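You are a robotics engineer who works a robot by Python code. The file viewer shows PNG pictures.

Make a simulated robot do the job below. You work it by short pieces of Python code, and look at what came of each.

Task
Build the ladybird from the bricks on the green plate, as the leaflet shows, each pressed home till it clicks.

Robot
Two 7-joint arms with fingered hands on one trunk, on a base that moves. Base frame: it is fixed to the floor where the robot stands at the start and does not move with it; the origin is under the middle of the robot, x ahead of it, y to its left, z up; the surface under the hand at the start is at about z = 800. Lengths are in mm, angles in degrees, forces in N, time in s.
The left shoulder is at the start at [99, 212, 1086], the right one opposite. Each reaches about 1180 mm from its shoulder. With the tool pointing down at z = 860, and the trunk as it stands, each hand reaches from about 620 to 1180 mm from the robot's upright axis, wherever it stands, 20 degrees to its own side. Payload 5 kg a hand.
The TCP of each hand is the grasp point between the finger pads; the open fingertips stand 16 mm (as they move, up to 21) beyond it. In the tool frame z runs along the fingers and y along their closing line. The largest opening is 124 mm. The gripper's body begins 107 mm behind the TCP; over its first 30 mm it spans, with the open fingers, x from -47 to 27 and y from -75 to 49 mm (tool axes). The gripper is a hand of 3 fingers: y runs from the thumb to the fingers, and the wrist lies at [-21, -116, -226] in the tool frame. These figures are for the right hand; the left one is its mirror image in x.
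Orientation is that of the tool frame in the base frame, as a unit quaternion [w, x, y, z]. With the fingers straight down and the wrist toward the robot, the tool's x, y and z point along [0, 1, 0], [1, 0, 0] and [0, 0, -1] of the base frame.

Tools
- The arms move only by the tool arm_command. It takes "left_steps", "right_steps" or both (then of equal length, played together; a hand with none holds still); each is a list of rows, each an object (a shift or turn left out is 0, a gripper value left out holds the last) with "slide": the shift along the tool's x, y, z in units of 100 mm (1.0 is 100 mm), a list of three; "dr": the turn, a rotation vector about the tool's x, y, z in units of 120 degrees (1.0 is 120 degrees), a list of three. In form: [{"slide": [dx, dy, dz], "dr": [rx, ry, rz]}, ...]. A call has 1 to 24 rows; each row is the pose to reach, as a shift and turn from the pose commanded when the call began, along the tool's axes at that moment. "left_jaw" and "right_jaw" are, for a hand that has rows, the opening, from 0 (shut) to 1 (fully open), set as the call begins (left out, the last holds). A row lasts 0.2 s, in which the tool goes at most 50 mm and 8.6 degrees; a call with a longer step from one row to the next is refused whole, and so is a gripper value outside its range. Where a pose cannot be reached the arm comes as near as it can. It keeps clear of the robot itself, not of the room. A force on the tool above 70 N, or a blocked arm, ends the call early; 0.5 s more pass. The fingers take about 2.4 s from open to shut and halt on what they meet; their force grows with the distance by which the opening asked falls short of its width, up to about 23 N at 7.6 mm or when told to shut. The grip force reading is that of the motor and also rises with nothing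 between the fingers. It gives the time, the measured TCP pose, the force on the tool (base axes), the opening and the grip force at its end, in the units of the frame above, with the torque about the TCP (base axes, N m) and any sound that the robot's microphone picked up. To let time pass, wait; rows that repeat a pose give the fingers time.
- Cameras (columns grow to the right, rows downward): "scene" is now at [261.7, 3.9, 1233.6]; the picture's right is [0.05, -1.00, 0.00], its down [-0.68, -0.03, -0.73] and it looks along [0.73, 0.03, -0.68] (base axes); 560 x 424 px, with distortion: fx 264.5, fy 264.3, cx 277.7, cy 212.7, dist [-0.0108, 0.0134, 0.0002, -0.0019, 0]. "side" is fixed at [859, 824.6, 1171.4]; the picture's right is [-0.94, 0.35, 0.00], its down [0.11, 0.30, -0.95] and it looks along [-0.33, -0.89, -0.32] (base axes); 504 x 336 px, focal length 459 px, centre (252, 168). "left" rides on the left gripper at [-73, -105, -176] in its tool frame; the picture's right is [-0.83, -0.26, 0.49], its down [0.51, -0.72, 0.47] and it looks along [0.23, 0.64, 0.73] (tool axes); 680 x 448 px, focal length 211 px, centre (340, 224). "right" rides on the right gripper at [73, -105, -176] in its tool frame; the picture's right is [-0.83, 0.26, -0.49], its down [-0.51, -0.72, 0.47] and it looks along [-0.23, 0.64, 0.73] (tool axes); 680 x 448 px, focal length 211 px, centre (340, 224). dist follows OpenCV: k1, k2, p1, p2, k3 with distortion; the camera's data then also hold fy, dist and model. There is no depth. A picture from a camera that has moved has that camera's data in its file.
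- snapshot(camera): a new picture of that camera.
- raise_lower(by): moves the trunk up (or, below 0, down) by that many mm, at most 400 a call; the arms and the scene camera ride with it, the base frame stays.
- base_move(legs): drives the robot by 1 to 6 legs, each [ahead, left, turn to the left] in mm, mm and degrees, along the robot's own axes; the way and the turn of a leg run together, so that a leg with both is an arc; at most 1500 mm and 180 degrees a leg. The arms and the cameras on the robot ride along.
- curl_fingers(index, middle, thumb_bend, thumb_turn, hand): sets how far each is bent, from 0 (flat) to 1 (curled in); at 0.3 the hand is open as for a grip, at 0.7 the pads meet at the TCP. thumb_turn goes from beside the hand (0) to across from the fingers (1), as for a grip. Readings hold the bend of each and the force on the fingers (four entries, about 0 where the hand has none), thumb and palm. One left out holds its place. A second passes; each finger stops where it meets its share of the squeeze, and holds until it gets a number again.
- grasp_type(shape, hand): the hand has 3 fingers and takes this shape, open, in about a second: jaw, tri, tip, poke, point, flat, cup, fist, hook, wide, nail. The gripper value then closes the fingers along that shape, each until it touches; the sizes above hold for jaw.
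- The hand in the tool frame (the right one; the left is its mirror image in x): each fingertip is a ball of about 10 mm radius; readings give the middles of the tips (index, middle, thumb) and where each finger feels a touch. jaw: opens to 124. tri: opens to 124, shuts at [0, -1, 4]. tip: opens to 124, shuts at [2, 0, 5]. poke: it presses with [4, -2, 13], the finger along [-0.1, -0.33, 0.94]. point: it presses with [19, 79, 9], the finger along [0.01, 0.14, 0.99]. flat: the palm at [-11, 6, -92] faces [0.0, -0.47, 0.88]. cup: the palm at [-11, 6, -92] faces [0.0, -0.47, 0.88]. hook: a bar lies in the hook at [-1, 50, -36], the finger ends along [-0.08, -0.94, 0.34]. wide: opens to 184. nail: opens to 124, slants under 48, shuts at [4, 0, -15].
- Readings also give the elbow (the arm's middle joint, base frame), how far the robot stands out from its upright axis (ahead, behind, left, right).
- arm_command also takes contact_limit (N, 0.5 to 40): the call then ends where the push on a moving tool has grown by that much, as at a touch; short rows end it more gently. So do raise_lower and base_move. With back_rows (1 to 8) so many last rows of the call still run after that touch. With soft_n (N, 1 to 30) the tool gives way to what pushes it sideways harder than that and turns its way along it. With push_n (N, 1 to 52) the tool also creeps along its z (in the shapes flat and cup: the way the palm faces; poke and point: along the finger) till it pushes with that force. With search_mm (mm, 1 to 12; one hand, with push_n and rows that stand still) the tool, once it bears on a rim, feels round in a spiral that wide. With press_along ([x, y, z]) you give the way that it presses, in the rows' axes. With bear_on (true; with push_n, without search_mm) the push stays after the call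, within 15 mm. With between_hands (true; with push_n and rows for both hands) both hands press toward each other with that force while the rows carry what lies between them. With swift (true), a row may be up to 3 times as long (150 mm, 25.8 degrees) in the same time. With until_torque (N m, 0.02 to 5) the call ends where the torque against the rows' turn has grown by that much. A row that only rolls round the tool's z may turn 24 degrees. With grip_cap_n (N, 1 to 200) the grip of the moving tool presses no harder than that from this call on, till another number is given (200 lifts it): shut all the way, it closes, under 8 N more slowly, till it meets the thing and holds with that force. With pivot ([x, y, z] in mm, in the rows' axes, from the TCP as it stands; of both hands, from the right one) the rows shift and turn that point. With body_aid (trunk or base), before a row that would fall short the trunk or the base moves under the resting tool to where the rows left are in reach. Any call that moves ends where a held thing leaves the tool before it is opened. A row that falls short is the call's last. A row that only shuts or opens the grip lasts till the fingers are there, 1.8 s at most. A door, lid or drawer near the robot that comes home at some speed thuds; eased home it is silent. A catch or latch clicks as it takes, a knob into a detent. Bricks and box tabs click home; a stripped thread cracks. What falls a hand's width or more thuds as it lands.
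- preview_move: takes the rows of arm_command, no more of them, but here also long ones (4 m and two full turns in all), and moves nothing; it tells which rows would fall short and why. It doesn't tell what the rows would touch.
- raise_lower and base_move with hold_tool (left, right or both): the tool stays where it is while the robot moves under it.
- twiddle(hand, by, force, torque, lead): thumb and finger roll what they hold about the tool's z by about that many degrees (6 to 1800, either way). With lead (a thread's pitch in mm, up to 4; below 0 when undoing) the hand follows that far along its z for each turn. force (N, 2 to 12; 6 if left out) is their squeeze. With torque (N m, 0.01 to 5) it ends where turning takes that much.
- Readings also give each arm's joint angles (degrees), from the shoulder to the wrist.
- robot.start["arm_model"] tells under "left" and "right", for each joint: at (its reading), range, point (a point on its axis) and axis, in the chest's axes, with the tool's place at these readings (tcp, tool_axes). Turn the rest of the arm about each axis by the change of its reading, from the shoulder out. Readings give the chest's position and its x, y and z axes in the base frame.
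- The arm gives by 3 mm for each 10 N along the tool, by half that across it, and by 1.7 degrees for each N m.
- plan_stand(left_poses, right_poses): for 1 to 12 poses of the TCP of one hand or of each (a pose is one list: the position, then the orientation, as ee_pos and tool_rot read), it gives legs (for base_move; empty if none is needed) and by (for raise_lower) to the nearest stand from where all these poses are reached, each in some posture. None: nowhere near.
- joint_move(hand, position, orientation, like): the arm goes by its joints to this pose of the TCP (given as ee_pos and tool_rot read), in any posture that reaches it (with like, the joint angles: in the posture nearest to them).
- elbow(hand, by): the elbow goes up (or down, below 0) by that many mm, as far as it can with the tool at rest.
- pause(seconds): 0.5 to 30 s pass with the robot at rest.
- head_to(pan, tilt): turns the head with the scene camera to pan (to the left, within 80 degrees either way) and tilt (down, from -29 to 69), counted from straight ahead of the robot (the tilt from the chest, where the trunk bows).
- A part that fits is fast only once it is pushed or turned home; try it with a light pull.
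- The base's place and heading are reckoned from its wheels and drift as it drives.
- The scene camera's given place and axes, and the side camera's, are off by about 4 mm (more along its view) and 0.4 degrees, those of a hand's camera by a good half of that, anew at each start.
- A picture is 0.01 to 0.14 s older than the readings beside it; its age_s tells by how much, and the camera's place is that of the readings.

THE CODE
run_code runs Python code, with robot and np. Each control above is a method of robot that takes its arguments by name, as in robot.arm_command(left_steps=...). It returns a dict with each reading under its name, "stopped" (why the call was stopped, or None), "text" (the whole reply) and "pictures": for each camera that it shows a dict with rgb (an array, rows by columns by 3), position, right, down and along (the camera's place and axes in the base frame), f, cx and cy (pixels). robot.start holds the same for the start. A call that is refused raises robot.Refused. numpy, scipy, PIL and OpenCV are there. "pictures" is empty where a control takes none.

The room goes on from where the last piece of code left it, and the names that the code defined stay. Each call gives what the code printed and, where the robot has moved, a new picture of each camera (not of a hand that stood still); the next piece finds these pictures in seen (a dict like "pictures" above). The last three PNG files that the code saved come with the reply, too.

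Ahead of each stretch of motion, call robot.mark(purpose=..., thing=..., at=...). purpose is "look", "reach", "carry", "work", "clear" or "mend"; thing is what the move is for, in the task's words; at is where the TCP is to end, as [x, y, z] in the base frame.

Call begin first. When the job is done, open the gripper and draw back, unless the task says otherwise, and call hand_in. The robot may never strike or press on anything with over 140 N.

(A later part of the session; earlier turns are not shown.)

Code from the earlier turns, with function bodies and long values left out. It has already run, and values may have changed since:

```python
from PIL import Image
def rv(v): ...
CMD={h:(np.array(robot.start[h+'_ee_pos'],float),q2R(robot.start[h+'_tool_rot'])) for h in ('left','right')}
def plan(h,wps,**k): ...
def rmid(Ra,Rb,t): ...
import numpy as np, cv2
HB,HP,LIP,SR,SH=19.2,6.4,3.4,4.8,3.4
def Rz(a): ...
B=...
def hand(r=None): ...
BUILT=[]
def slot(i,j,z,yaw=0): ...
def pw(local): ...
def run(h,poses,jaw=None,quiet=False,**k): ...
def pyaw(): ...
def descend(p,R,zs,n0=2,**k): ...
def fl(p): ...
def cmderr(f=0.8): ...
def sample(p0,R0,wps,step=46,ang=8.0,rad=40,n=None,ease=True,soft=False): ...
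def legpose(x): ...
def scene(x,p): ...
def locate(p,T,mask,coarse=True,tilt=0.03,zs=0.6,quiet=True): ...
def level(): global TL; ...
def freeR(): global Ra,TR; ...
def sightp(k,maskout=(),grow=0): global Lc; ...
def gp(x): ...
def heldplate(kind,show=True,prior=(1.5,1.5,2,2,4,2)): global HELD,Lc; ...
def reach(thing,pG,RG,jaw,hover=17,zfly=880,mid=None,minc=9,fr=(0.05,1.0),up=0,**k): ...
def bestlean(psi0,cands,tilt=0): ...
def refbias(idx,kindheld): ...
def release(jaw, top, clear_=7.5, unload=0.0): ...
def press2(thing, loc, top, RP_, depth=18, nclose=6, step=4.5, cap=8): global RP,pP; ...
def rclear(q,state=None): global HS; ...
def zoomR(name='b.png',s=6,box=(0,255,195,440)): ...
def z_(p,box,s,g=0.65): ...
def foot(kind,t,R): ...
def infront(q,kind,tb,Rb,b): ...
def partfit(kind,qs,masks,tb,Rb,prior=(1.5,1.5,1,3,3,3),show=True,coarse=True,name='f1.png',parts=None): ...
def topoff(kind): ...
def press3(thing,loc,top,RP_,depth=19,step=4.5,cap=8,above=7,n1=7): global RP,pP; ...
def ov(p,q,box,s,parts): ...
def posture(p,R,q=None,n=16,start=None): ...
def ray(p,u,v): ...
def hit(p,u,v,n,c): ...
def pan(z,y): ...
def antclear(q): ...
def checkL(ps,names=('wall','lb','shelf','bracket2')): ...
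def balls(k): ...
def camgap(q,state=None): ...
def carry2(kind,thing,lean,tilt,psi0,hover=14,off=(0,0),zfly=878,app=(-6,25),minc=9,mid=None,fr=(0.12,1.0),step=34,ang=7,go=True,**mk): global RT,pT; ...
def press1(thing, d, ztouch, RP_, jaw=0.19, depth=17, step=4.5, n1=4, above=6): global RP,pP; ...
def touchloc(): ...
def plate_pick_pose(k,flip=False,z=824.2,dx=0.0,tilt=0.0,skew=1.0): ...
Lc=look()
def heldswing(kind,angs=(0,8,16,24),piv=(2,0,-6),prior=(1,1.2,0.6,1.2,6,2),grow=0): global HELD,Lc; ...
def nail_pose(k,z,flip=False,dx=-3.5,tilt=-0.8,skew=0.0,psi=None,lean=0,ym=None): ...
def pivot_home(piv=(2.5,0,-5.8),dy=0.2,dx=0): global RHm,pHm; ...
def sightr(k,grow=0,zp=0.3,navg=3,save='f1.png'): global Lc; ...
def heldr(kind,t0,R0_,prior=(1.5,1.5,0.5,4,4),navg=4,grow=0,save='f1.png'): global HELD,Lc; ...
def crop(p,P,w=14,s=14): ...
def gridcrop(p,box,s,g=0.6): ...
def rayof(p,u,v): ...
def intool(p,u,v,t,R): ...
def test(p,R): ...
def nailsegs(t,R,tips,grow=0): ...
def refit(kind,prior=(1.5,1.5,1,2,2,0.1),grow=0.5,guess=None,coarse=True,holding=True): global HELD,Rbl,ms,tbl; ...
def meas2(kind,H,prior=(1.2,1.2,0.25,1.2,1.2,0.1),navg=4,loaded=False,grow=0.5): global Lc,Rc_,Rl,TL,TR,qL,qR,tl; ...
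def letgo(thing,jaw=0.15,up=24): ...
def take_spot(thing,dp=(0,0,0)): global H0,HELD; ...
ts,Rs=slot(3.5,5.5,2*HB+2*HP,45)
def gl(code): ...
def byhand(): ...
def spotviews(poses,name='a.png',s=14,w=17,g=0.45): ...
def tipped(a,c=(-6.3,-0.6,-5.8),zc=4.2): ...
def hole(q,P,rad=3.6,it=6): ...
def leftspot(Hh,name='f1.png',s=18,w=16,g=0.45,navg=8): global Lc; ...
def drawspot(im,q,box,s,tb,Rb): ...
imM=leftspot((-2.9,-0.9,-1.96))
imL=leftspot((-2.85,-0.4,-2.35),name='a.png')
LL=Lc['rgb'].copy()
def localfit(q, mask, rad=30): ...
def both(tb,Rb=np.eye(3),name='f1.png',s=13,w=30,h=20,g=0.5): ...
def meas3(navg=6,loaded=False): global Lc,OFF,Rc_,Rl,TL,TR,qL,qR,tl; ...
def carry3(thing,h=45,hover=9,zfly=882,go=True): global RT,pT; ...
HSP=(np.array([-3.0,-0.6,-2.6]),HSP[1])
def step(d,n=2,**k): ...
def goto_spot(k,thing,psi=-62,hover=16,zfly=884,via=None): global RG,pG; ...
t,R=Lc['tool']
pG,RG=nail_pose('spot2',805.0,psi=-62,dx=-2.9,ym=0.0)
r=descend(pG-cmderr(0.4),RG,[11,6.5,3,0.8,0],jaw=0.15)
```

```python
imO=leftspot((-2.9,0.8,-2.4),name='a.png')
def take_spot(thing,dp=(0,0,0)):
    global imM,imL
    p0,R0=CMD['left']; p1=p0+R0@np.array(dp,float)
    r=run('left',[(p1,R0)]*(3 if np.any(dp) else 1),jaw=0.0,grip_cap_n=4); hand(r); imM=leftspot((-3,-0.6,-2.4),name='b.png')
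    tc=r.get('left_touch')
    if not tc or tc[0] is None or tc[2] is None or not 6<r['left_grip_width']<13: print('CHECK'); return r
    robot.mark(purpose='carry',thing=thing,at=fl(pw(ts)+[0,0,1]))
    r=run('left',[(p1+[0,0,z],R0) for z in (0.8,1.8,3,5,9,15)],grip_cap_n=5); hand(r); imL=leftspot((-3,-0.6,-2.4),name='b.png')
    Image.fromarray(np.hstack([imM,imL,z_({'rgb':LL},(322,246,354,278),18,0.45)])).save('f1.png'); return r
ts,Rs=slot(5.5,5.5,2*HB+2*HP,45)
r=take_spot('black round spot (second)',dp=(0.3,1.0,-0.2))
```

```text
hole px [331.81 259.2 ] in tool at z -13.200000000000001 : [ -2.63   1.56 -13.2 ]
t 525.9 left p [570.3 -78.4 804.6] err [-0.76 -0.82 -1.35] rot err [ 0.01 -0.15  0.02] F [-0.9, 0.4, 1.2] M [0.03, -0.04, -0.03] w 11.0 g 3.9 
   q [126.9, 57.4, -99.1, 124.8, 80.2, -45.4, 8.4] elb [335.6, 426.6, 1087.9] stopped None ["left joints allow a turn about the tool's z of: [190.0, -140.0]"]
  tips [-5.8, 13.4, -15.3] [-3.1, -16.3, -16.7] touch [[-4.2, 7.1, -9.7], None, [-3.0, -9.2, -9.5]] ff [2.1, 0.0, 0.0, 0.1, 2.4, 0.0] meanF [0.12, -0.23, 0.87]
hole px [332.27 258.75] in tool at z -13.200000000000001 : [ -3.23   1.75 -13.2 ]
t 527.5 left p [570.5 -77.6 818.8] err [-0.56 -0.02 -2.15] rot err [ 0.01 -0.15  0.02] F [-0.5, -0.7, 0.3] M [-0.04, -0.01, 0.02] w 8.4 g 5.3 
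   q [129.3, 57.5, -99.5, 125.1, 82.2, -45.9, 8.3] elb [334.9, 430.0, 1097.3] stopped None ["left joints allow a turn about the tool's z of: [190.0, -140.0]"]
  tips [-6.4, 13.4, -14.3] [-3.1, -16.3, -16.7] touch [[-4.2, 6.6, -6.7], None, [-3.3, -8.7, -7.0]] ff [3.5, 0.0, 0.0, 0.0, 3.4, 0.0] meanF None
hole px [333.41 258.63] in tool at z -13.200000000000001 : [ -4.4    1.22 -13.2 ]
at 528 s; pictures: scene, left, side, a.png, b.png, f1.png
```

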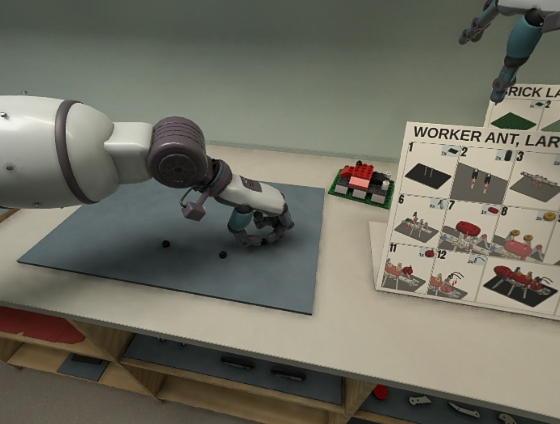

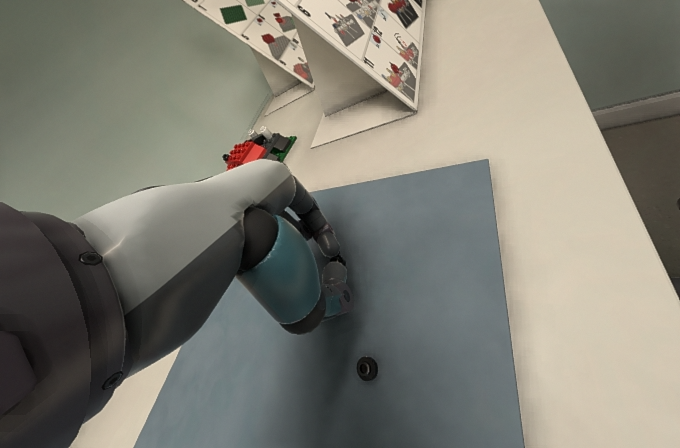

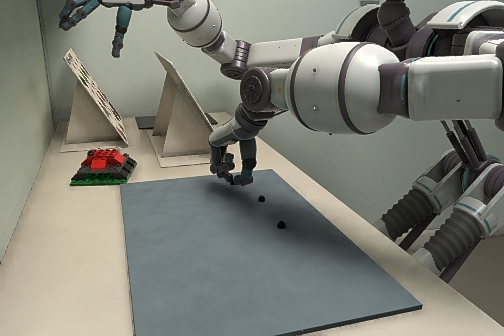

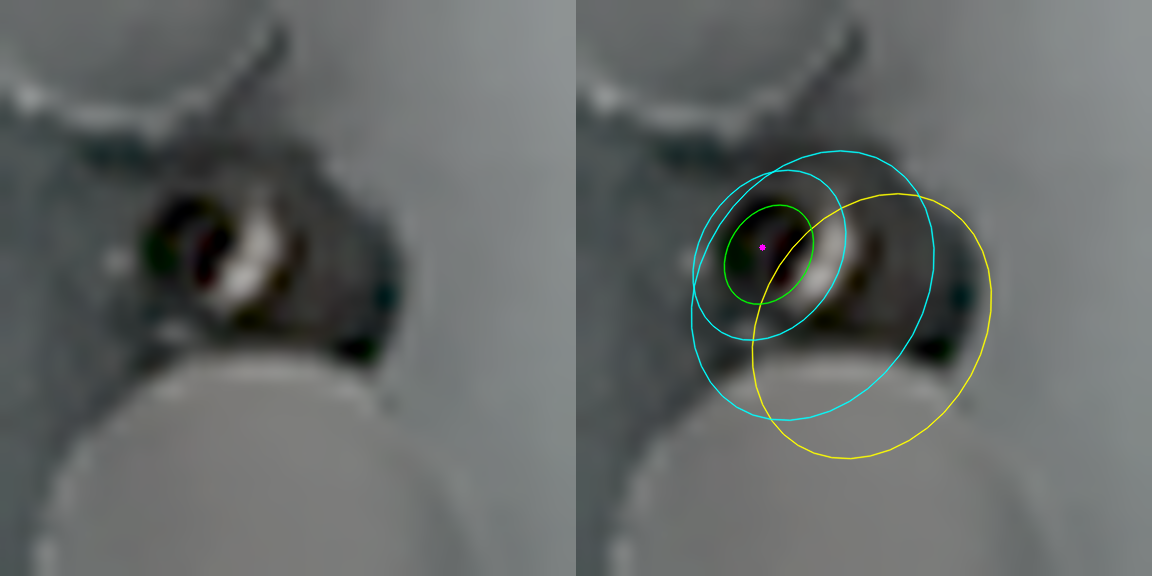

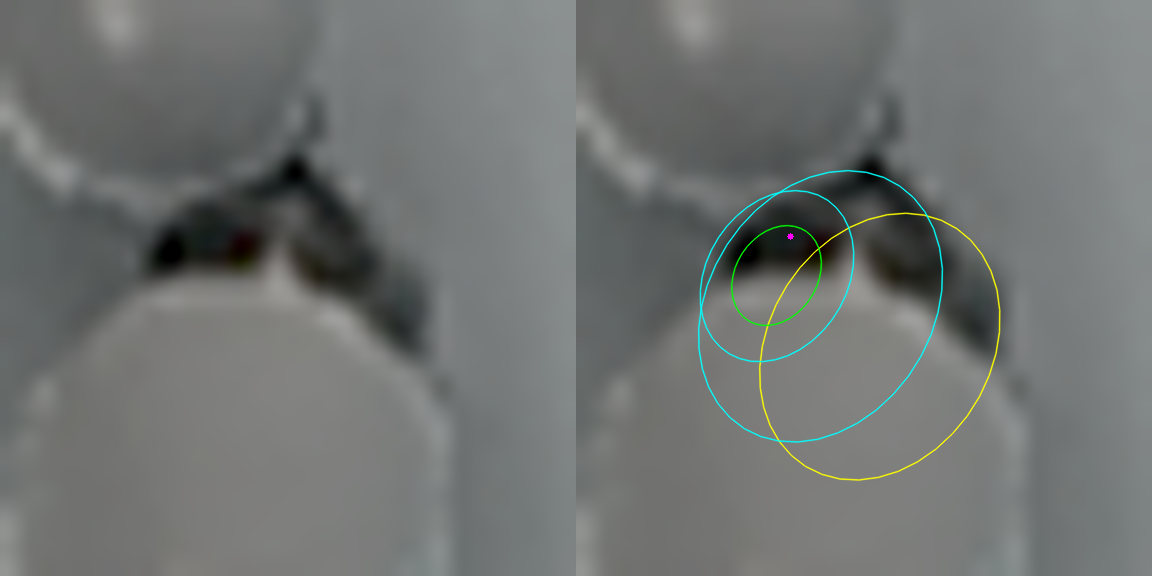

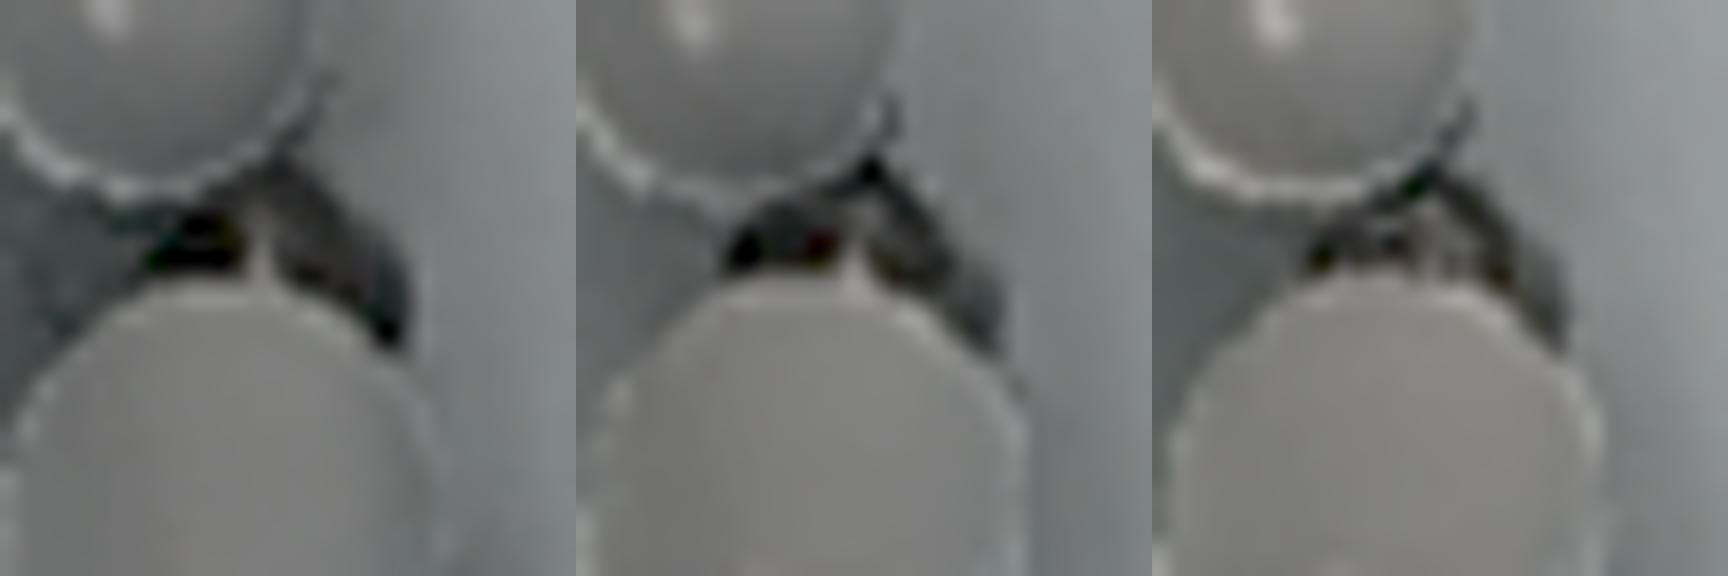

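```python
HSP=(np.array([-4.15,-1.55,-2.6]),HSP[1]); HELD=HSP
r=carry3('black round spot (second)',hover=10,zfly=886)
```

```text
15 rows {'lb': (162, 5), 'wall': (87, 2), 'shelf': (181, 14), 'bracket2': (164, 15), 'ant': (57, 9)} right arm 149 elbow z 1099 q [128.  14. -93.  67.  99. -51. -10.] q6max 52 ikerr 0.3
target [ 849.56 -325.4   855.21] rows [array([ 776., -203.,  884.]), array([ 802., -224.,  886.]), array([ 821., -252.,  887.]), array([ 834., -283.,  887.]), array([ 843., -307.,  881.]), array([ 847., -320.,  871.]), array([ 850., -325.,  865.])]
t 530.9 left p [ 850.2 -328.2  863.6] err [ 0.64 -2.8  -1.61] rot err [ 0.01 -0.15  0.25] F [-0.5, 0.6, -0.4] M [0.0, 0.0, -0.01] w 8.4 g 4.7 
   q [127.8, 13.6, -92.8, 66.9, 98.3, -50.8, -9.7] elb [517.7, 119.4, 1097.5] stopped None ["left joints allow a turn about the tool's z of: [50.0, -150.0]"]
  tips [-6.4, 13.4, -14.3] [-3.1, -16.3, -16.7] touch [[-3.5, 6.8, -7.2], None, [-3.6, -9.1, -5.8]] ff [3.5, 0.0, 0.1, 0.0, 3.3, 0.0] meanF None
   plate [ 823.11 -311.45  800.64] yaw -106.23 tilt [0.06 0.11] rms 5.9
   right: plate slid [ 0.32 -0.72  0.12] rms 5.9
by hand [1.79 2.26 8.15] tcp [-0.04  6.32  5.6 ] | local shift L [ 0.01 -0.09] R [-0.44 -0.27] | in tool axes [ 0.36  3.   -8.11]
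   index touches at [ 7.2  8.6 12.9]
   thumb touches at [-4.  -2.8 11.2]
at 531 s; pictures: scene, left, side, f1.png
```

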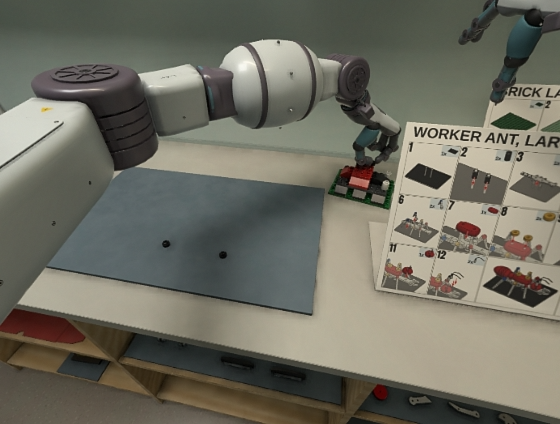

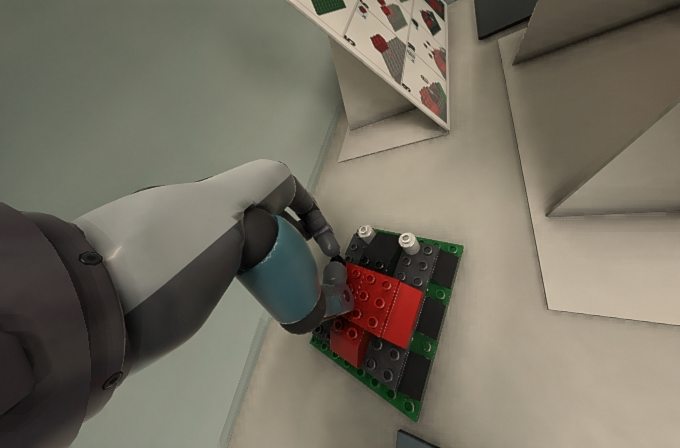

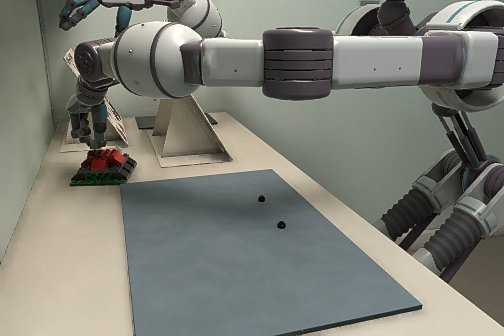

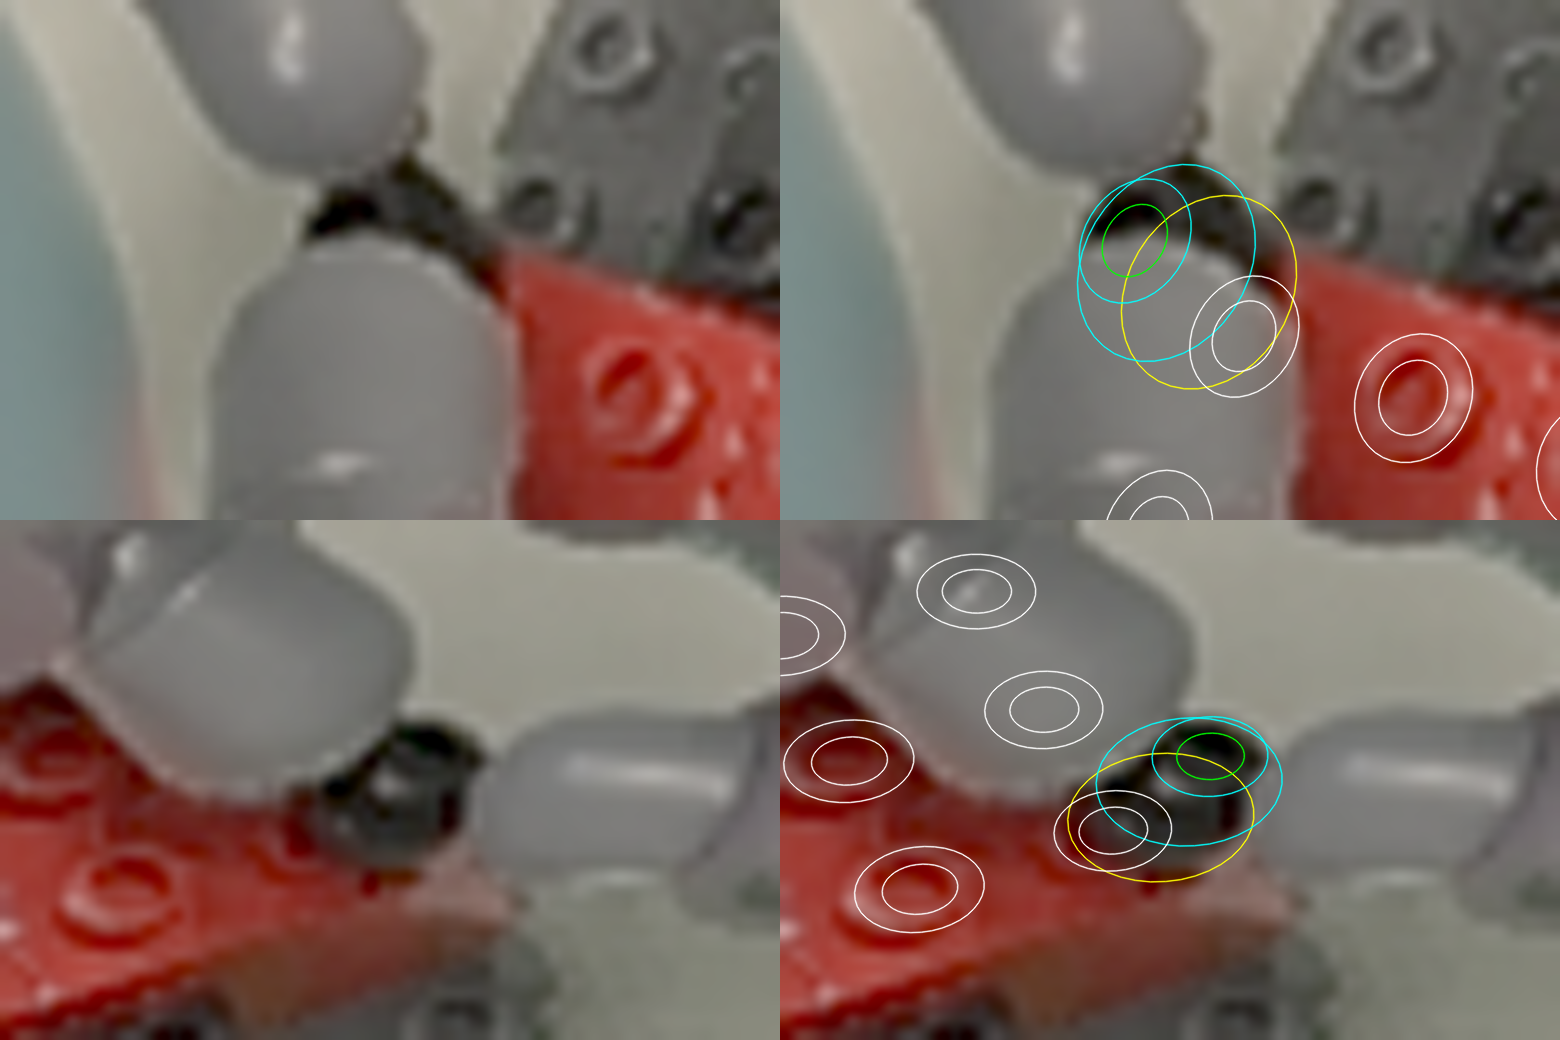

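```python
r=step([-1.1,-2.05,-3.0],3)
```

```text
t 531.9 left p [ 847.8 -323.7  860.5] err [-0.1   0.07 -1.71] rot err [-0.1  -0.17  0.25] F [0.3, -0.1, -0.7] M [0.01, 0.02, -0.02] w 8.4 g 4.9 
   q [127.6, 14.1, -92.8, 67.6, 97.9, -50.6, -9.5] elb [519.5, 125.9, 1095.1] stopped None ["left joints allow a turn about the tool's z of: [60.0, -150.0]"]
  tips [-6.4, 13.4, -14.3] [-3.1, -16.3, -16.7] touch [[-3.3, 7.1, -7.0], None, [-2.5, -9.2, -5.5]] ff [3.4, 0.0, 0.1, 0.1, 3.2, 0.0] meanF None
   plate [ 822.47 -310.71  799.78] yaw -106.22 tilt [0.08 0.1 ] rms 5.9
   right: plate slid [ 0.02  0.05 -0.01] rms 6.0
by hand [-0.17  0.31  5.81] tcp [-2.    4.37  3.26] | local shift L [-0.01 -0.07] R [-0.44 -0.31] | in tool axes [ 0.36  0.2  -5.8 ]
   index touches at [ 5.3  7.  10.4]
   thumb touches at [-6.8 -4.   8.6]
at 532 s; pictures: scene, side, f1.png
```

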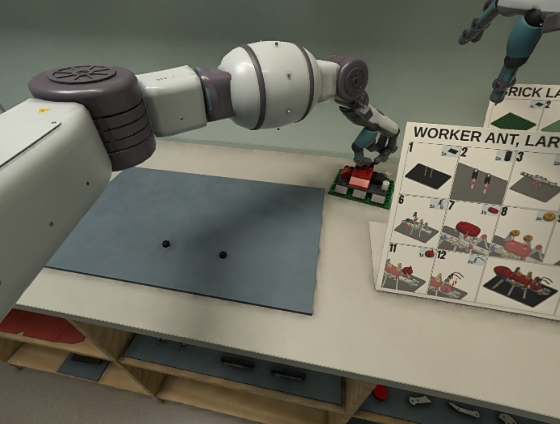

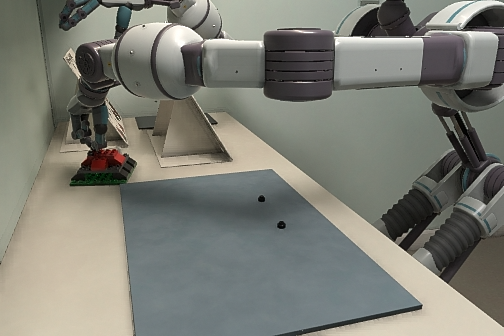

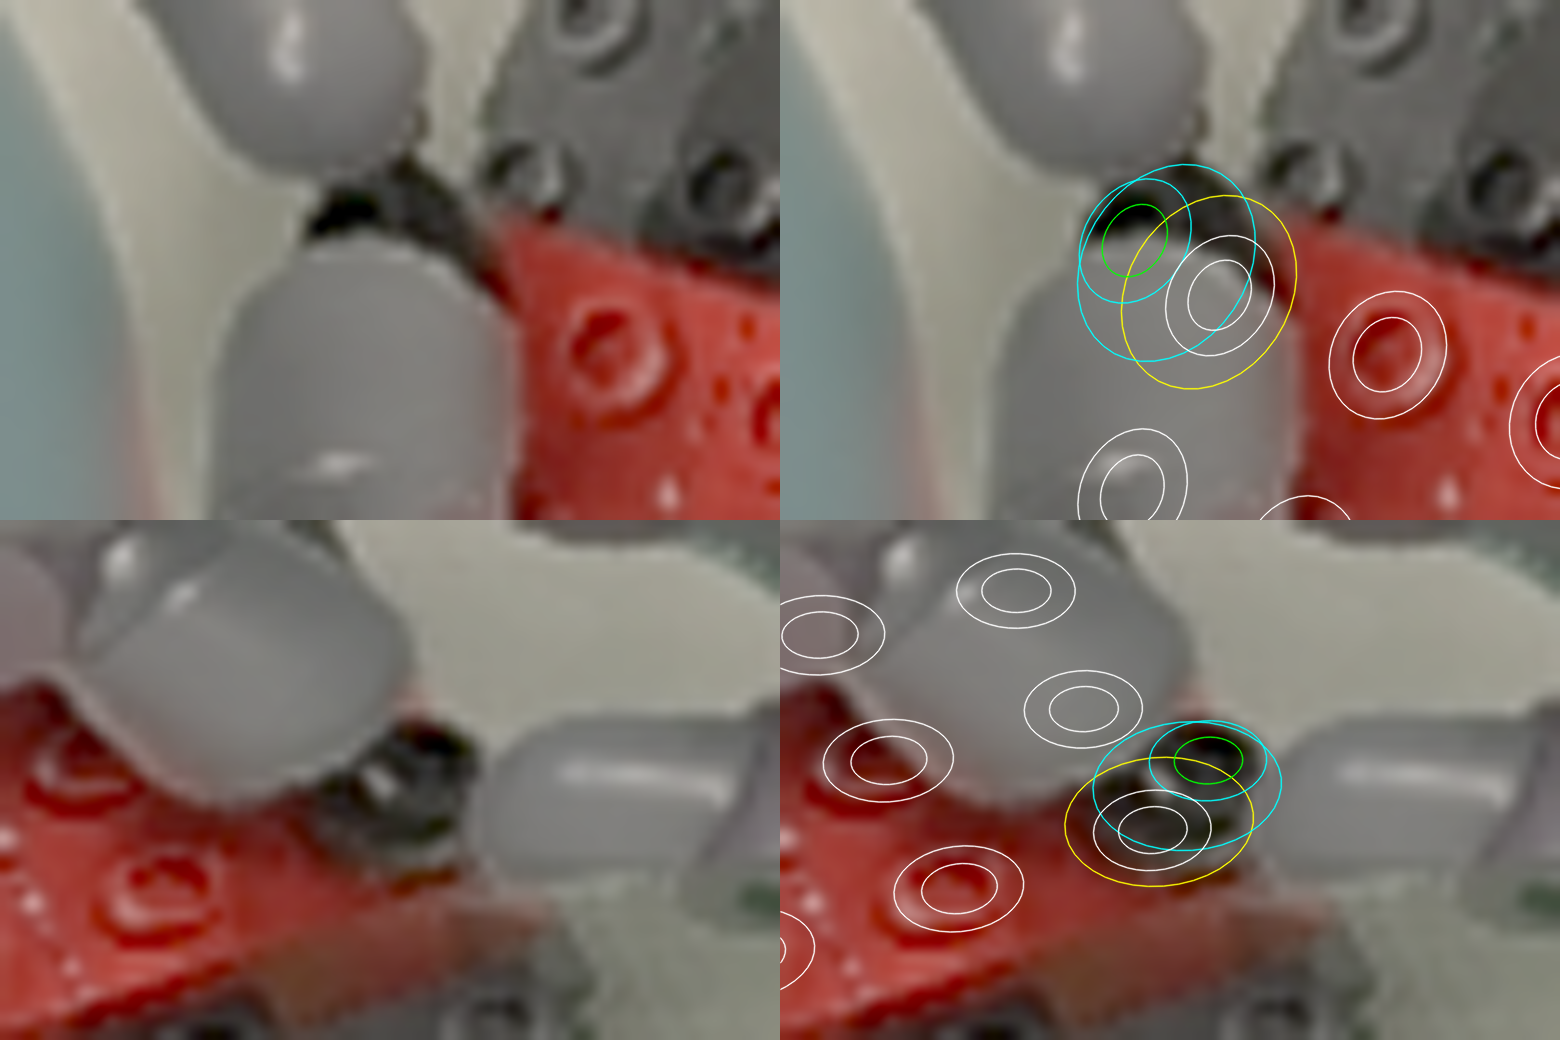

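```python
r=step([0.05,-0.45,-2.0],3)
```

```text
t 532.9 left p [ 846.9 -324.9  859. ] err [-0.55 -1.21 -1.21] rot err [-0.1  -0.17  0.25] F [0.0, -1.1, 1.9] M [0.01, -0.02, 0.02] w 8.4 g 5.6 
   q [127.5, 14.2, -92.9, 67.9, 97.7, -50.4, -9.2] elb [519.3, 126.6, 1095.6] stopped None ["left joints allow a turn about the tool's z of: [60.0, -150.0]"]
  tips [-6.4, 13.4, -14.3] [-3.1, -16.3, -16.7] touch [[-4.1, 6.8, -6.5], None, [-2.8, -9.0, -6.4]] ff [4.5, 0.0, 0.1, 0.0, 3.3, 0.0] meanF None
   plate [ 822.71 -310.98  799.94] yaw -106.19 tilt [0.05 0.09] rms 5.9
   right: plate slid [-0.1  -0.04 -0.  ] rms 5.9
by hand [ 0.33 -0.7   4.28] tcp [-1.5   3.37  1.72] | local shift L [-0.03  0.05] R [-0.54 -0.22] | in tool axes [-0.71 -0.19 -4.29]
   index touches at [6.1 5.2 8.3]
   thumb touches at [-5.9 -5.1  8. ]
at 533 s; pictures: scene, side, f1.png
```

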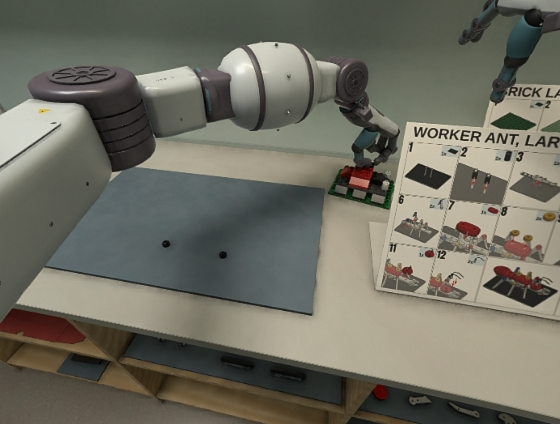

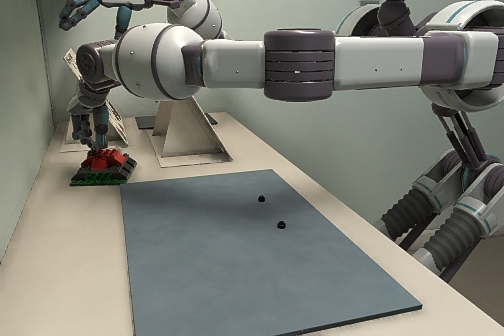

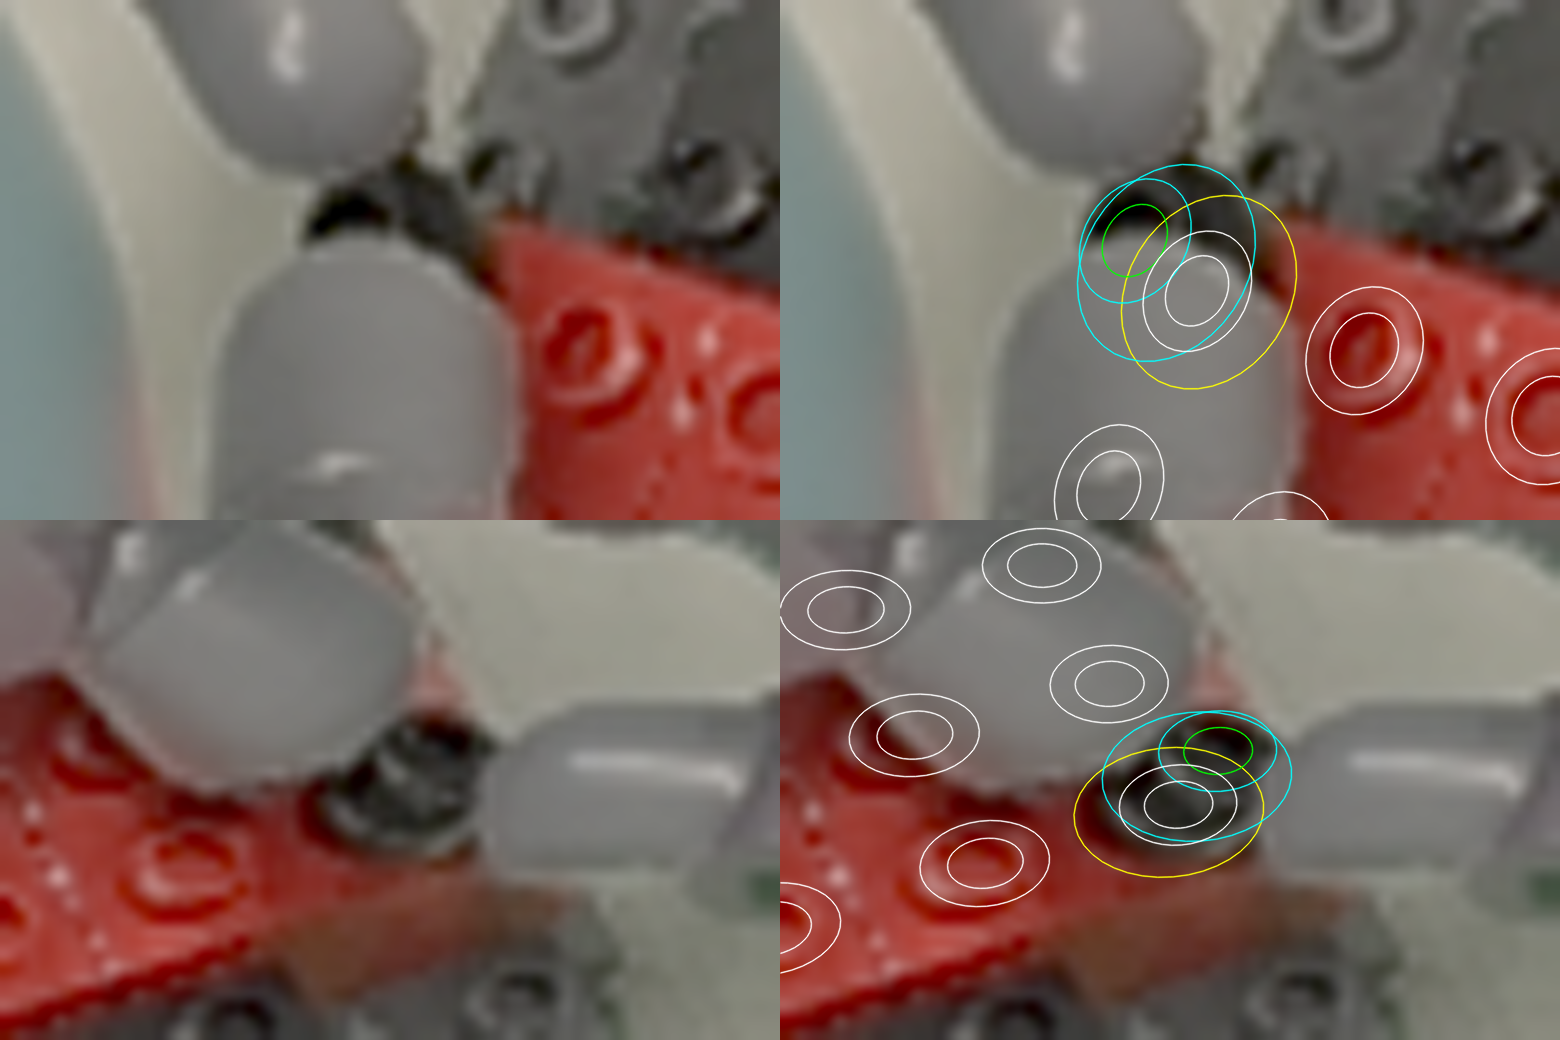

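```python
r=step([-0.05,0.85,-0.2],3)
```

```text
t 533.5 left p [ 846.9 -324.8  858.7] err [-1.38 -0.92 -1.31] rot err [-0.1  -0.18  0.14] F [1.6, -0.6, 1.2] M [0.02, 0.04, -0.02] w 7.9 g 4.4 
   q [127.5, 14.2, -92.9, 67.9, 97.7, -50.4, -9.3] elb [519.3, 126.6, 1095.6] stopped None ["left joints allow a turn about the tool's z of: [60.0, -150.0]"]
  tips [-5.7, 12.8, -13.8] [-3.6, -15.6, -16.4] touch [[-4.0, 6.9, -5.2], None, [-2.8, -9.1, -6.2]] ff [4.6, 0.0, 0.1, 0.0, 3.7, 0.1] meanF None
   plate [ 822.6  -310.83  800.01] yaw -106.27 tilt [0.08 0.06] rms 5.9
   right: plate slid [ 0.04 -0.27 -0.05] rms 5.9
by hand [ 0.27 -0.37  3.96] tcp [-1.56  3.69  1.4 ] | local shift L [-0.01  0.01] R [-0.58 -0.23] | in tool axes [-0.44 -0.01 -3.96]
   index touches at [6.1 5.7 6.7]
   thumb touches at [-6.  -4.8  7.4]
at 534 s; pictures: scene, side, f1.png
```

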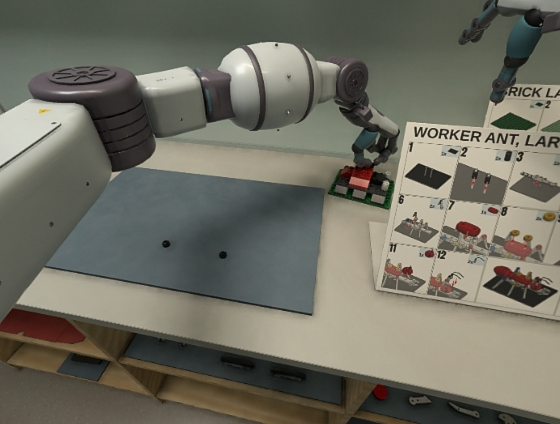

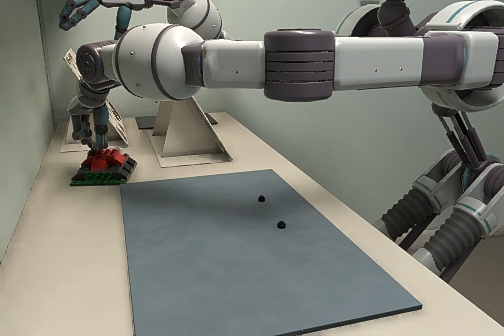

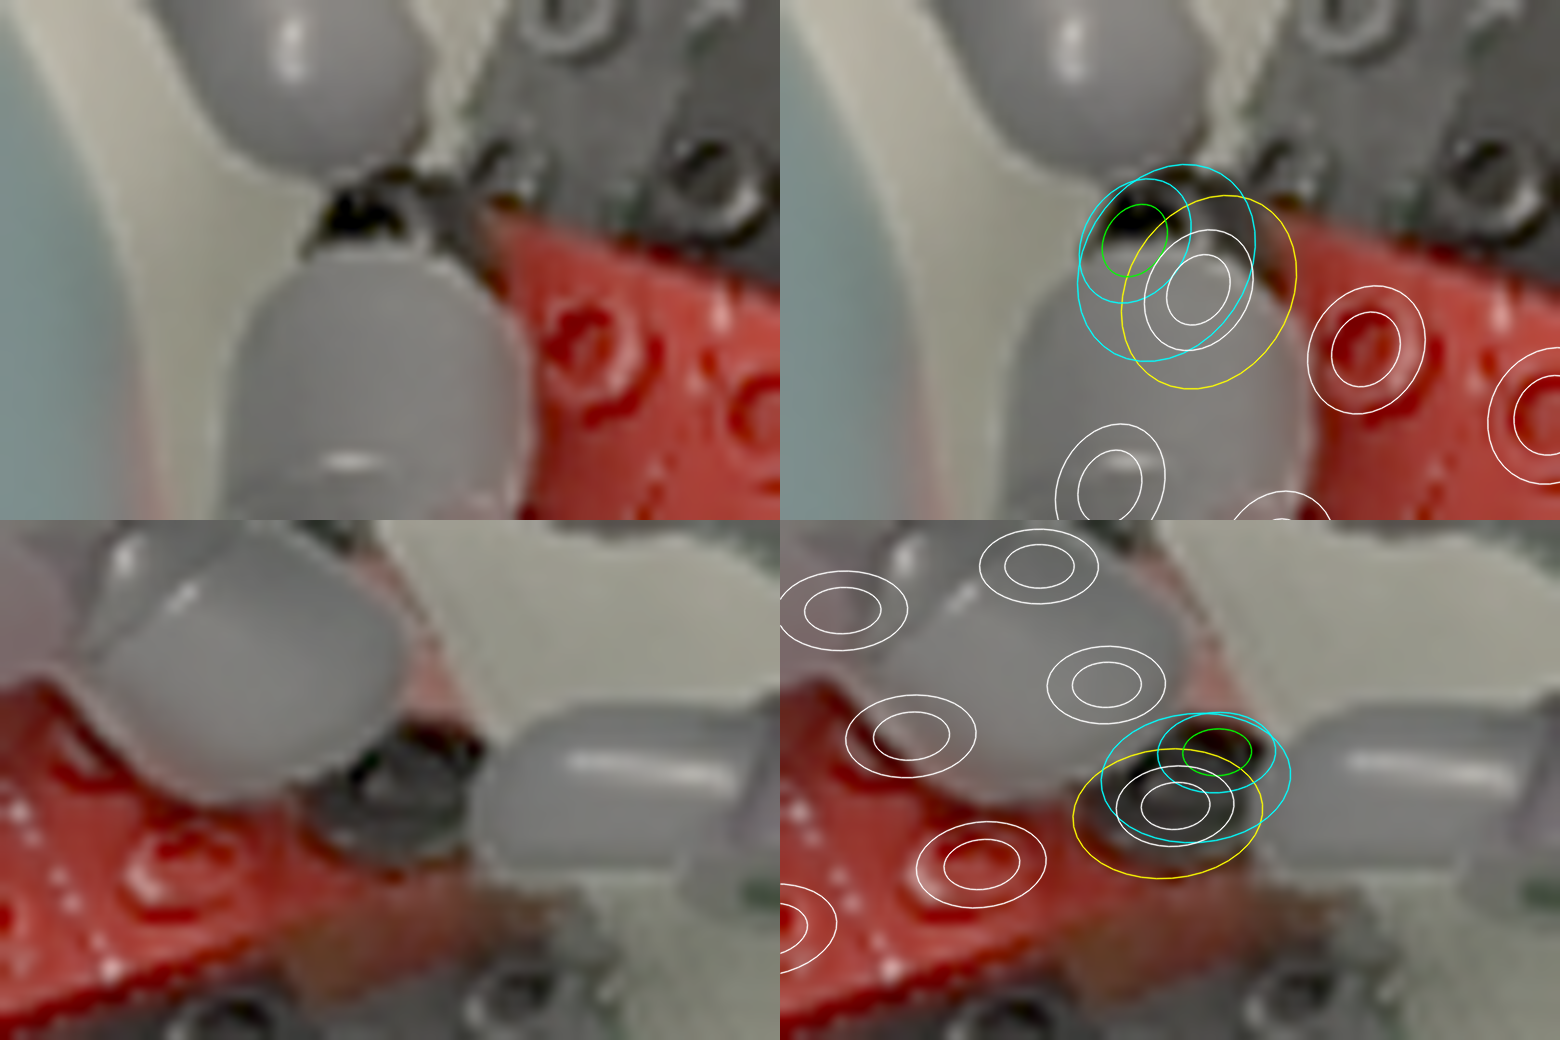

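```python
r=step([-0.3,0.8,0.1],3)
```

```text
t 534.2 left p [ 849.1 -325.3  859. ] err [-0.04 -1.48 -1.11] rot err [-0.1  -0.18  0.14] F [0.3, -0.2, 0.0] M [-0.04, -0.04, -0.01] w 7.6 g 5.2 
   q [127.5, 14.0, -92.8, 67.5, 97.9, -50.6, -9.6] elb [519.5, 122.6, 1092.9] stopped None ["left joints allow a turn about the tool's z of: [60.0, -150.0]"]
  tips [-6.3, 12.9, -15.2] [-3.6, -15.6, -16.4] touch [[-4.4, 6.1, -5.6], None, [-3.1, -9.1, -5.4]] ff [3.8, 0.0, 0.0, 0.0, 4.3, 0.0] meanF None
   plate [ 823.99 -310.75  799.87] yaw -106.01 tilt [0.1  0.07] rms 5.9
   right: plate slid [-0.6   1.07  0.31] rms 5.9
by hand [ 0.19 -0.05  4.19] tcp [-1.62  4.02  1.64] | local shift L [-0.01 -0.13] R [-0.41 -0.26] | in tool axes [-0.15  0.17 -4.19]
   index touches at [5.8 5.1 7.3]
   thumb touches at [-5.9 -4.7  6.9]
at 534 s; pictures: scene, side, f1.png
```

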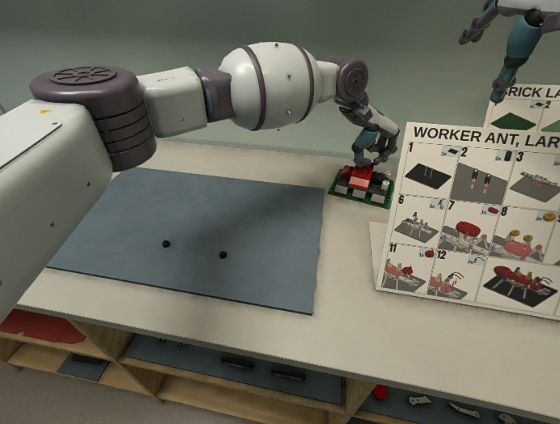

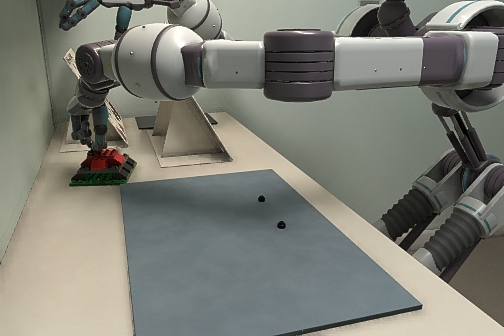

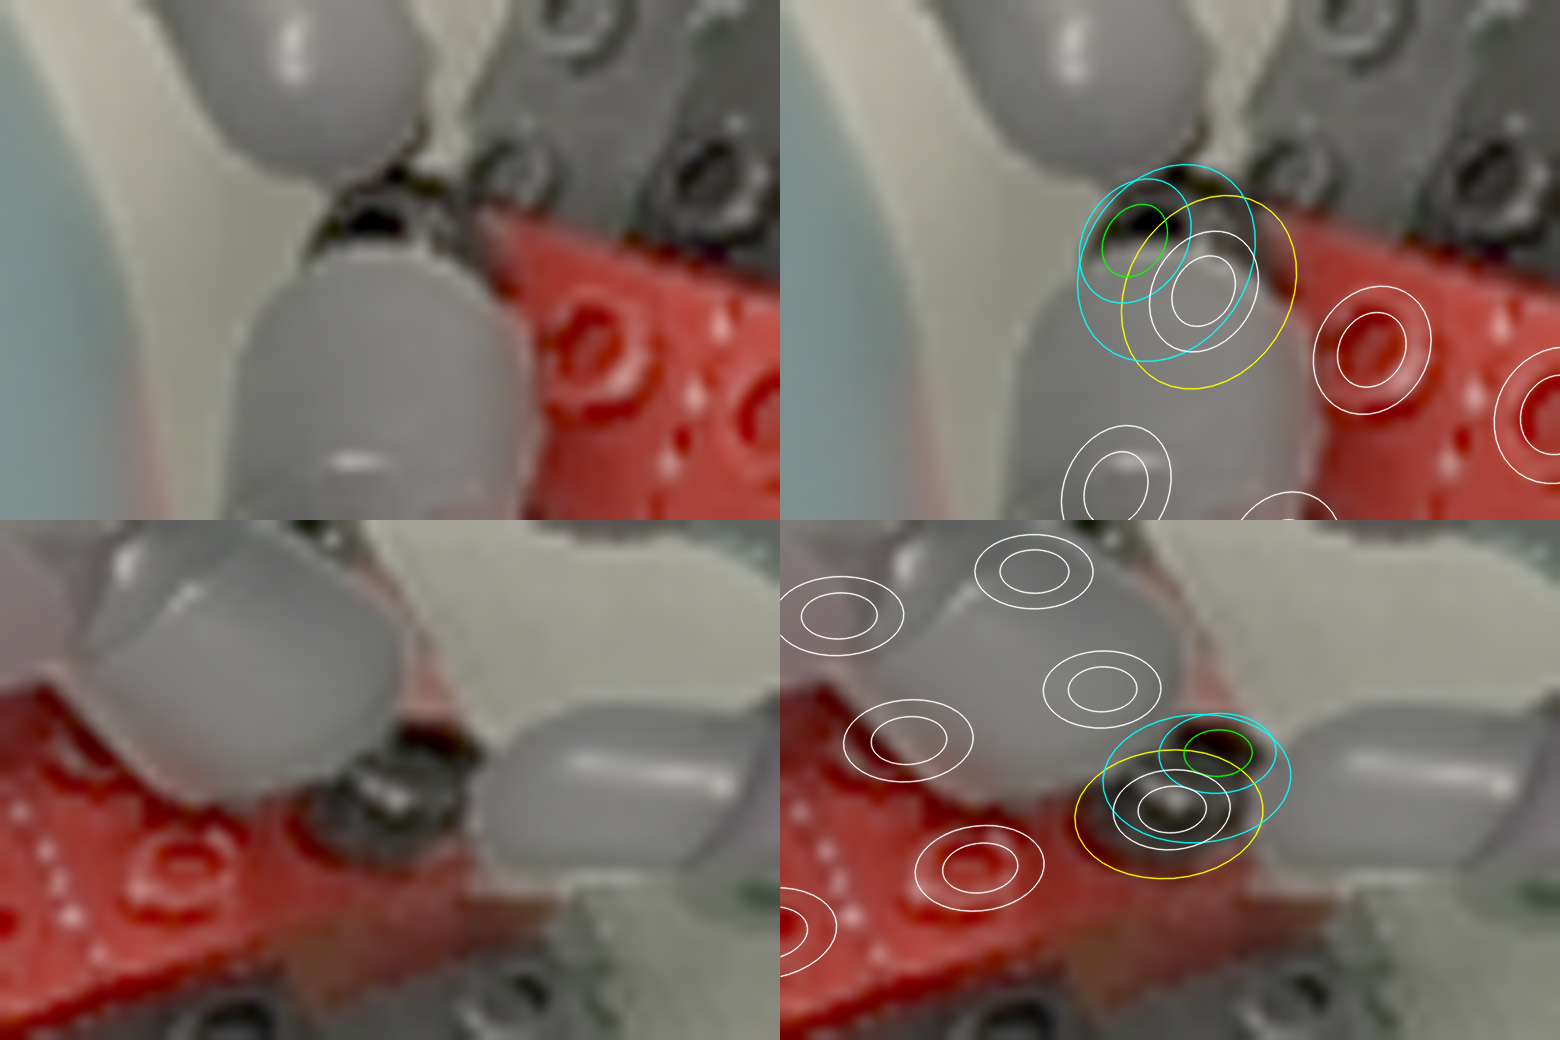

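```python
p0,R0=CMD['left']; d=Rz(pyaw())@np.array([-1.7,-0.9,0])
robot.mark(purpose='mend',thing='black round spot (second)',at=fl(p0+d))
r=run('left',[(p0+[0,0,1.5],R0),(p0+[0,0,3.2],R0),(p0+d*0.6+[0,0,3.6],R0),(p0+d+[0,0,3.2],R0)]); hand(r); meas3()
spotviews([tipped(a,c=(-4.3,-1.6,-6.4),zc=3.8) for a in (0,10,20)])
```

```text
t 535.3 left p [ 848.1 -324.5  862. ] err [-0.64 -2.57 -1.31] rot err [-0.1  -0.18  0.14] F [-0.3, -0.4, 0.3] M [0.04, 0.01, -0.01] w 7.1 g 5.0 
   q [127.6, 14.2, -92.6, 67.7, 97.8, -50.8, -9.5] elb [519.0, 122.2, 1095.6] stopped None ["left joints allow a turn about the tool's z of: [60.0, -150.0]"]
  tips [-5.8, 13.7, -14.3] [-3.6, -15.6, -16.4] touch [[-4.3, 7.0, -6.2], None, [-2.9, -8.2, -5.7]] ff [3.8, 0.0, 0.0, 0.1, 4.1, 0.0] meanF None
   plate [ 823.47 -311.29  799.98] yaw -106.06 tilt [0.07 0.07] rms 5.9
   right: plate slid [-0.05  0.04  0.  ] rms 5.9
by hand [-1.19 -0.73  7.48] tcp [-3.    3.35  4.93] | local shift L [-0.07 -0.02] R [-0.36 -0.24] | in tool axes [ 0.36 -1.22 -7.5 ]
   index touches at [ 4.9  5.1 11.2]
   thumb touches at [-6.8 -4.6 10.5]
at 535 s; pictures: scene, left, side, f1.png, a.png
```

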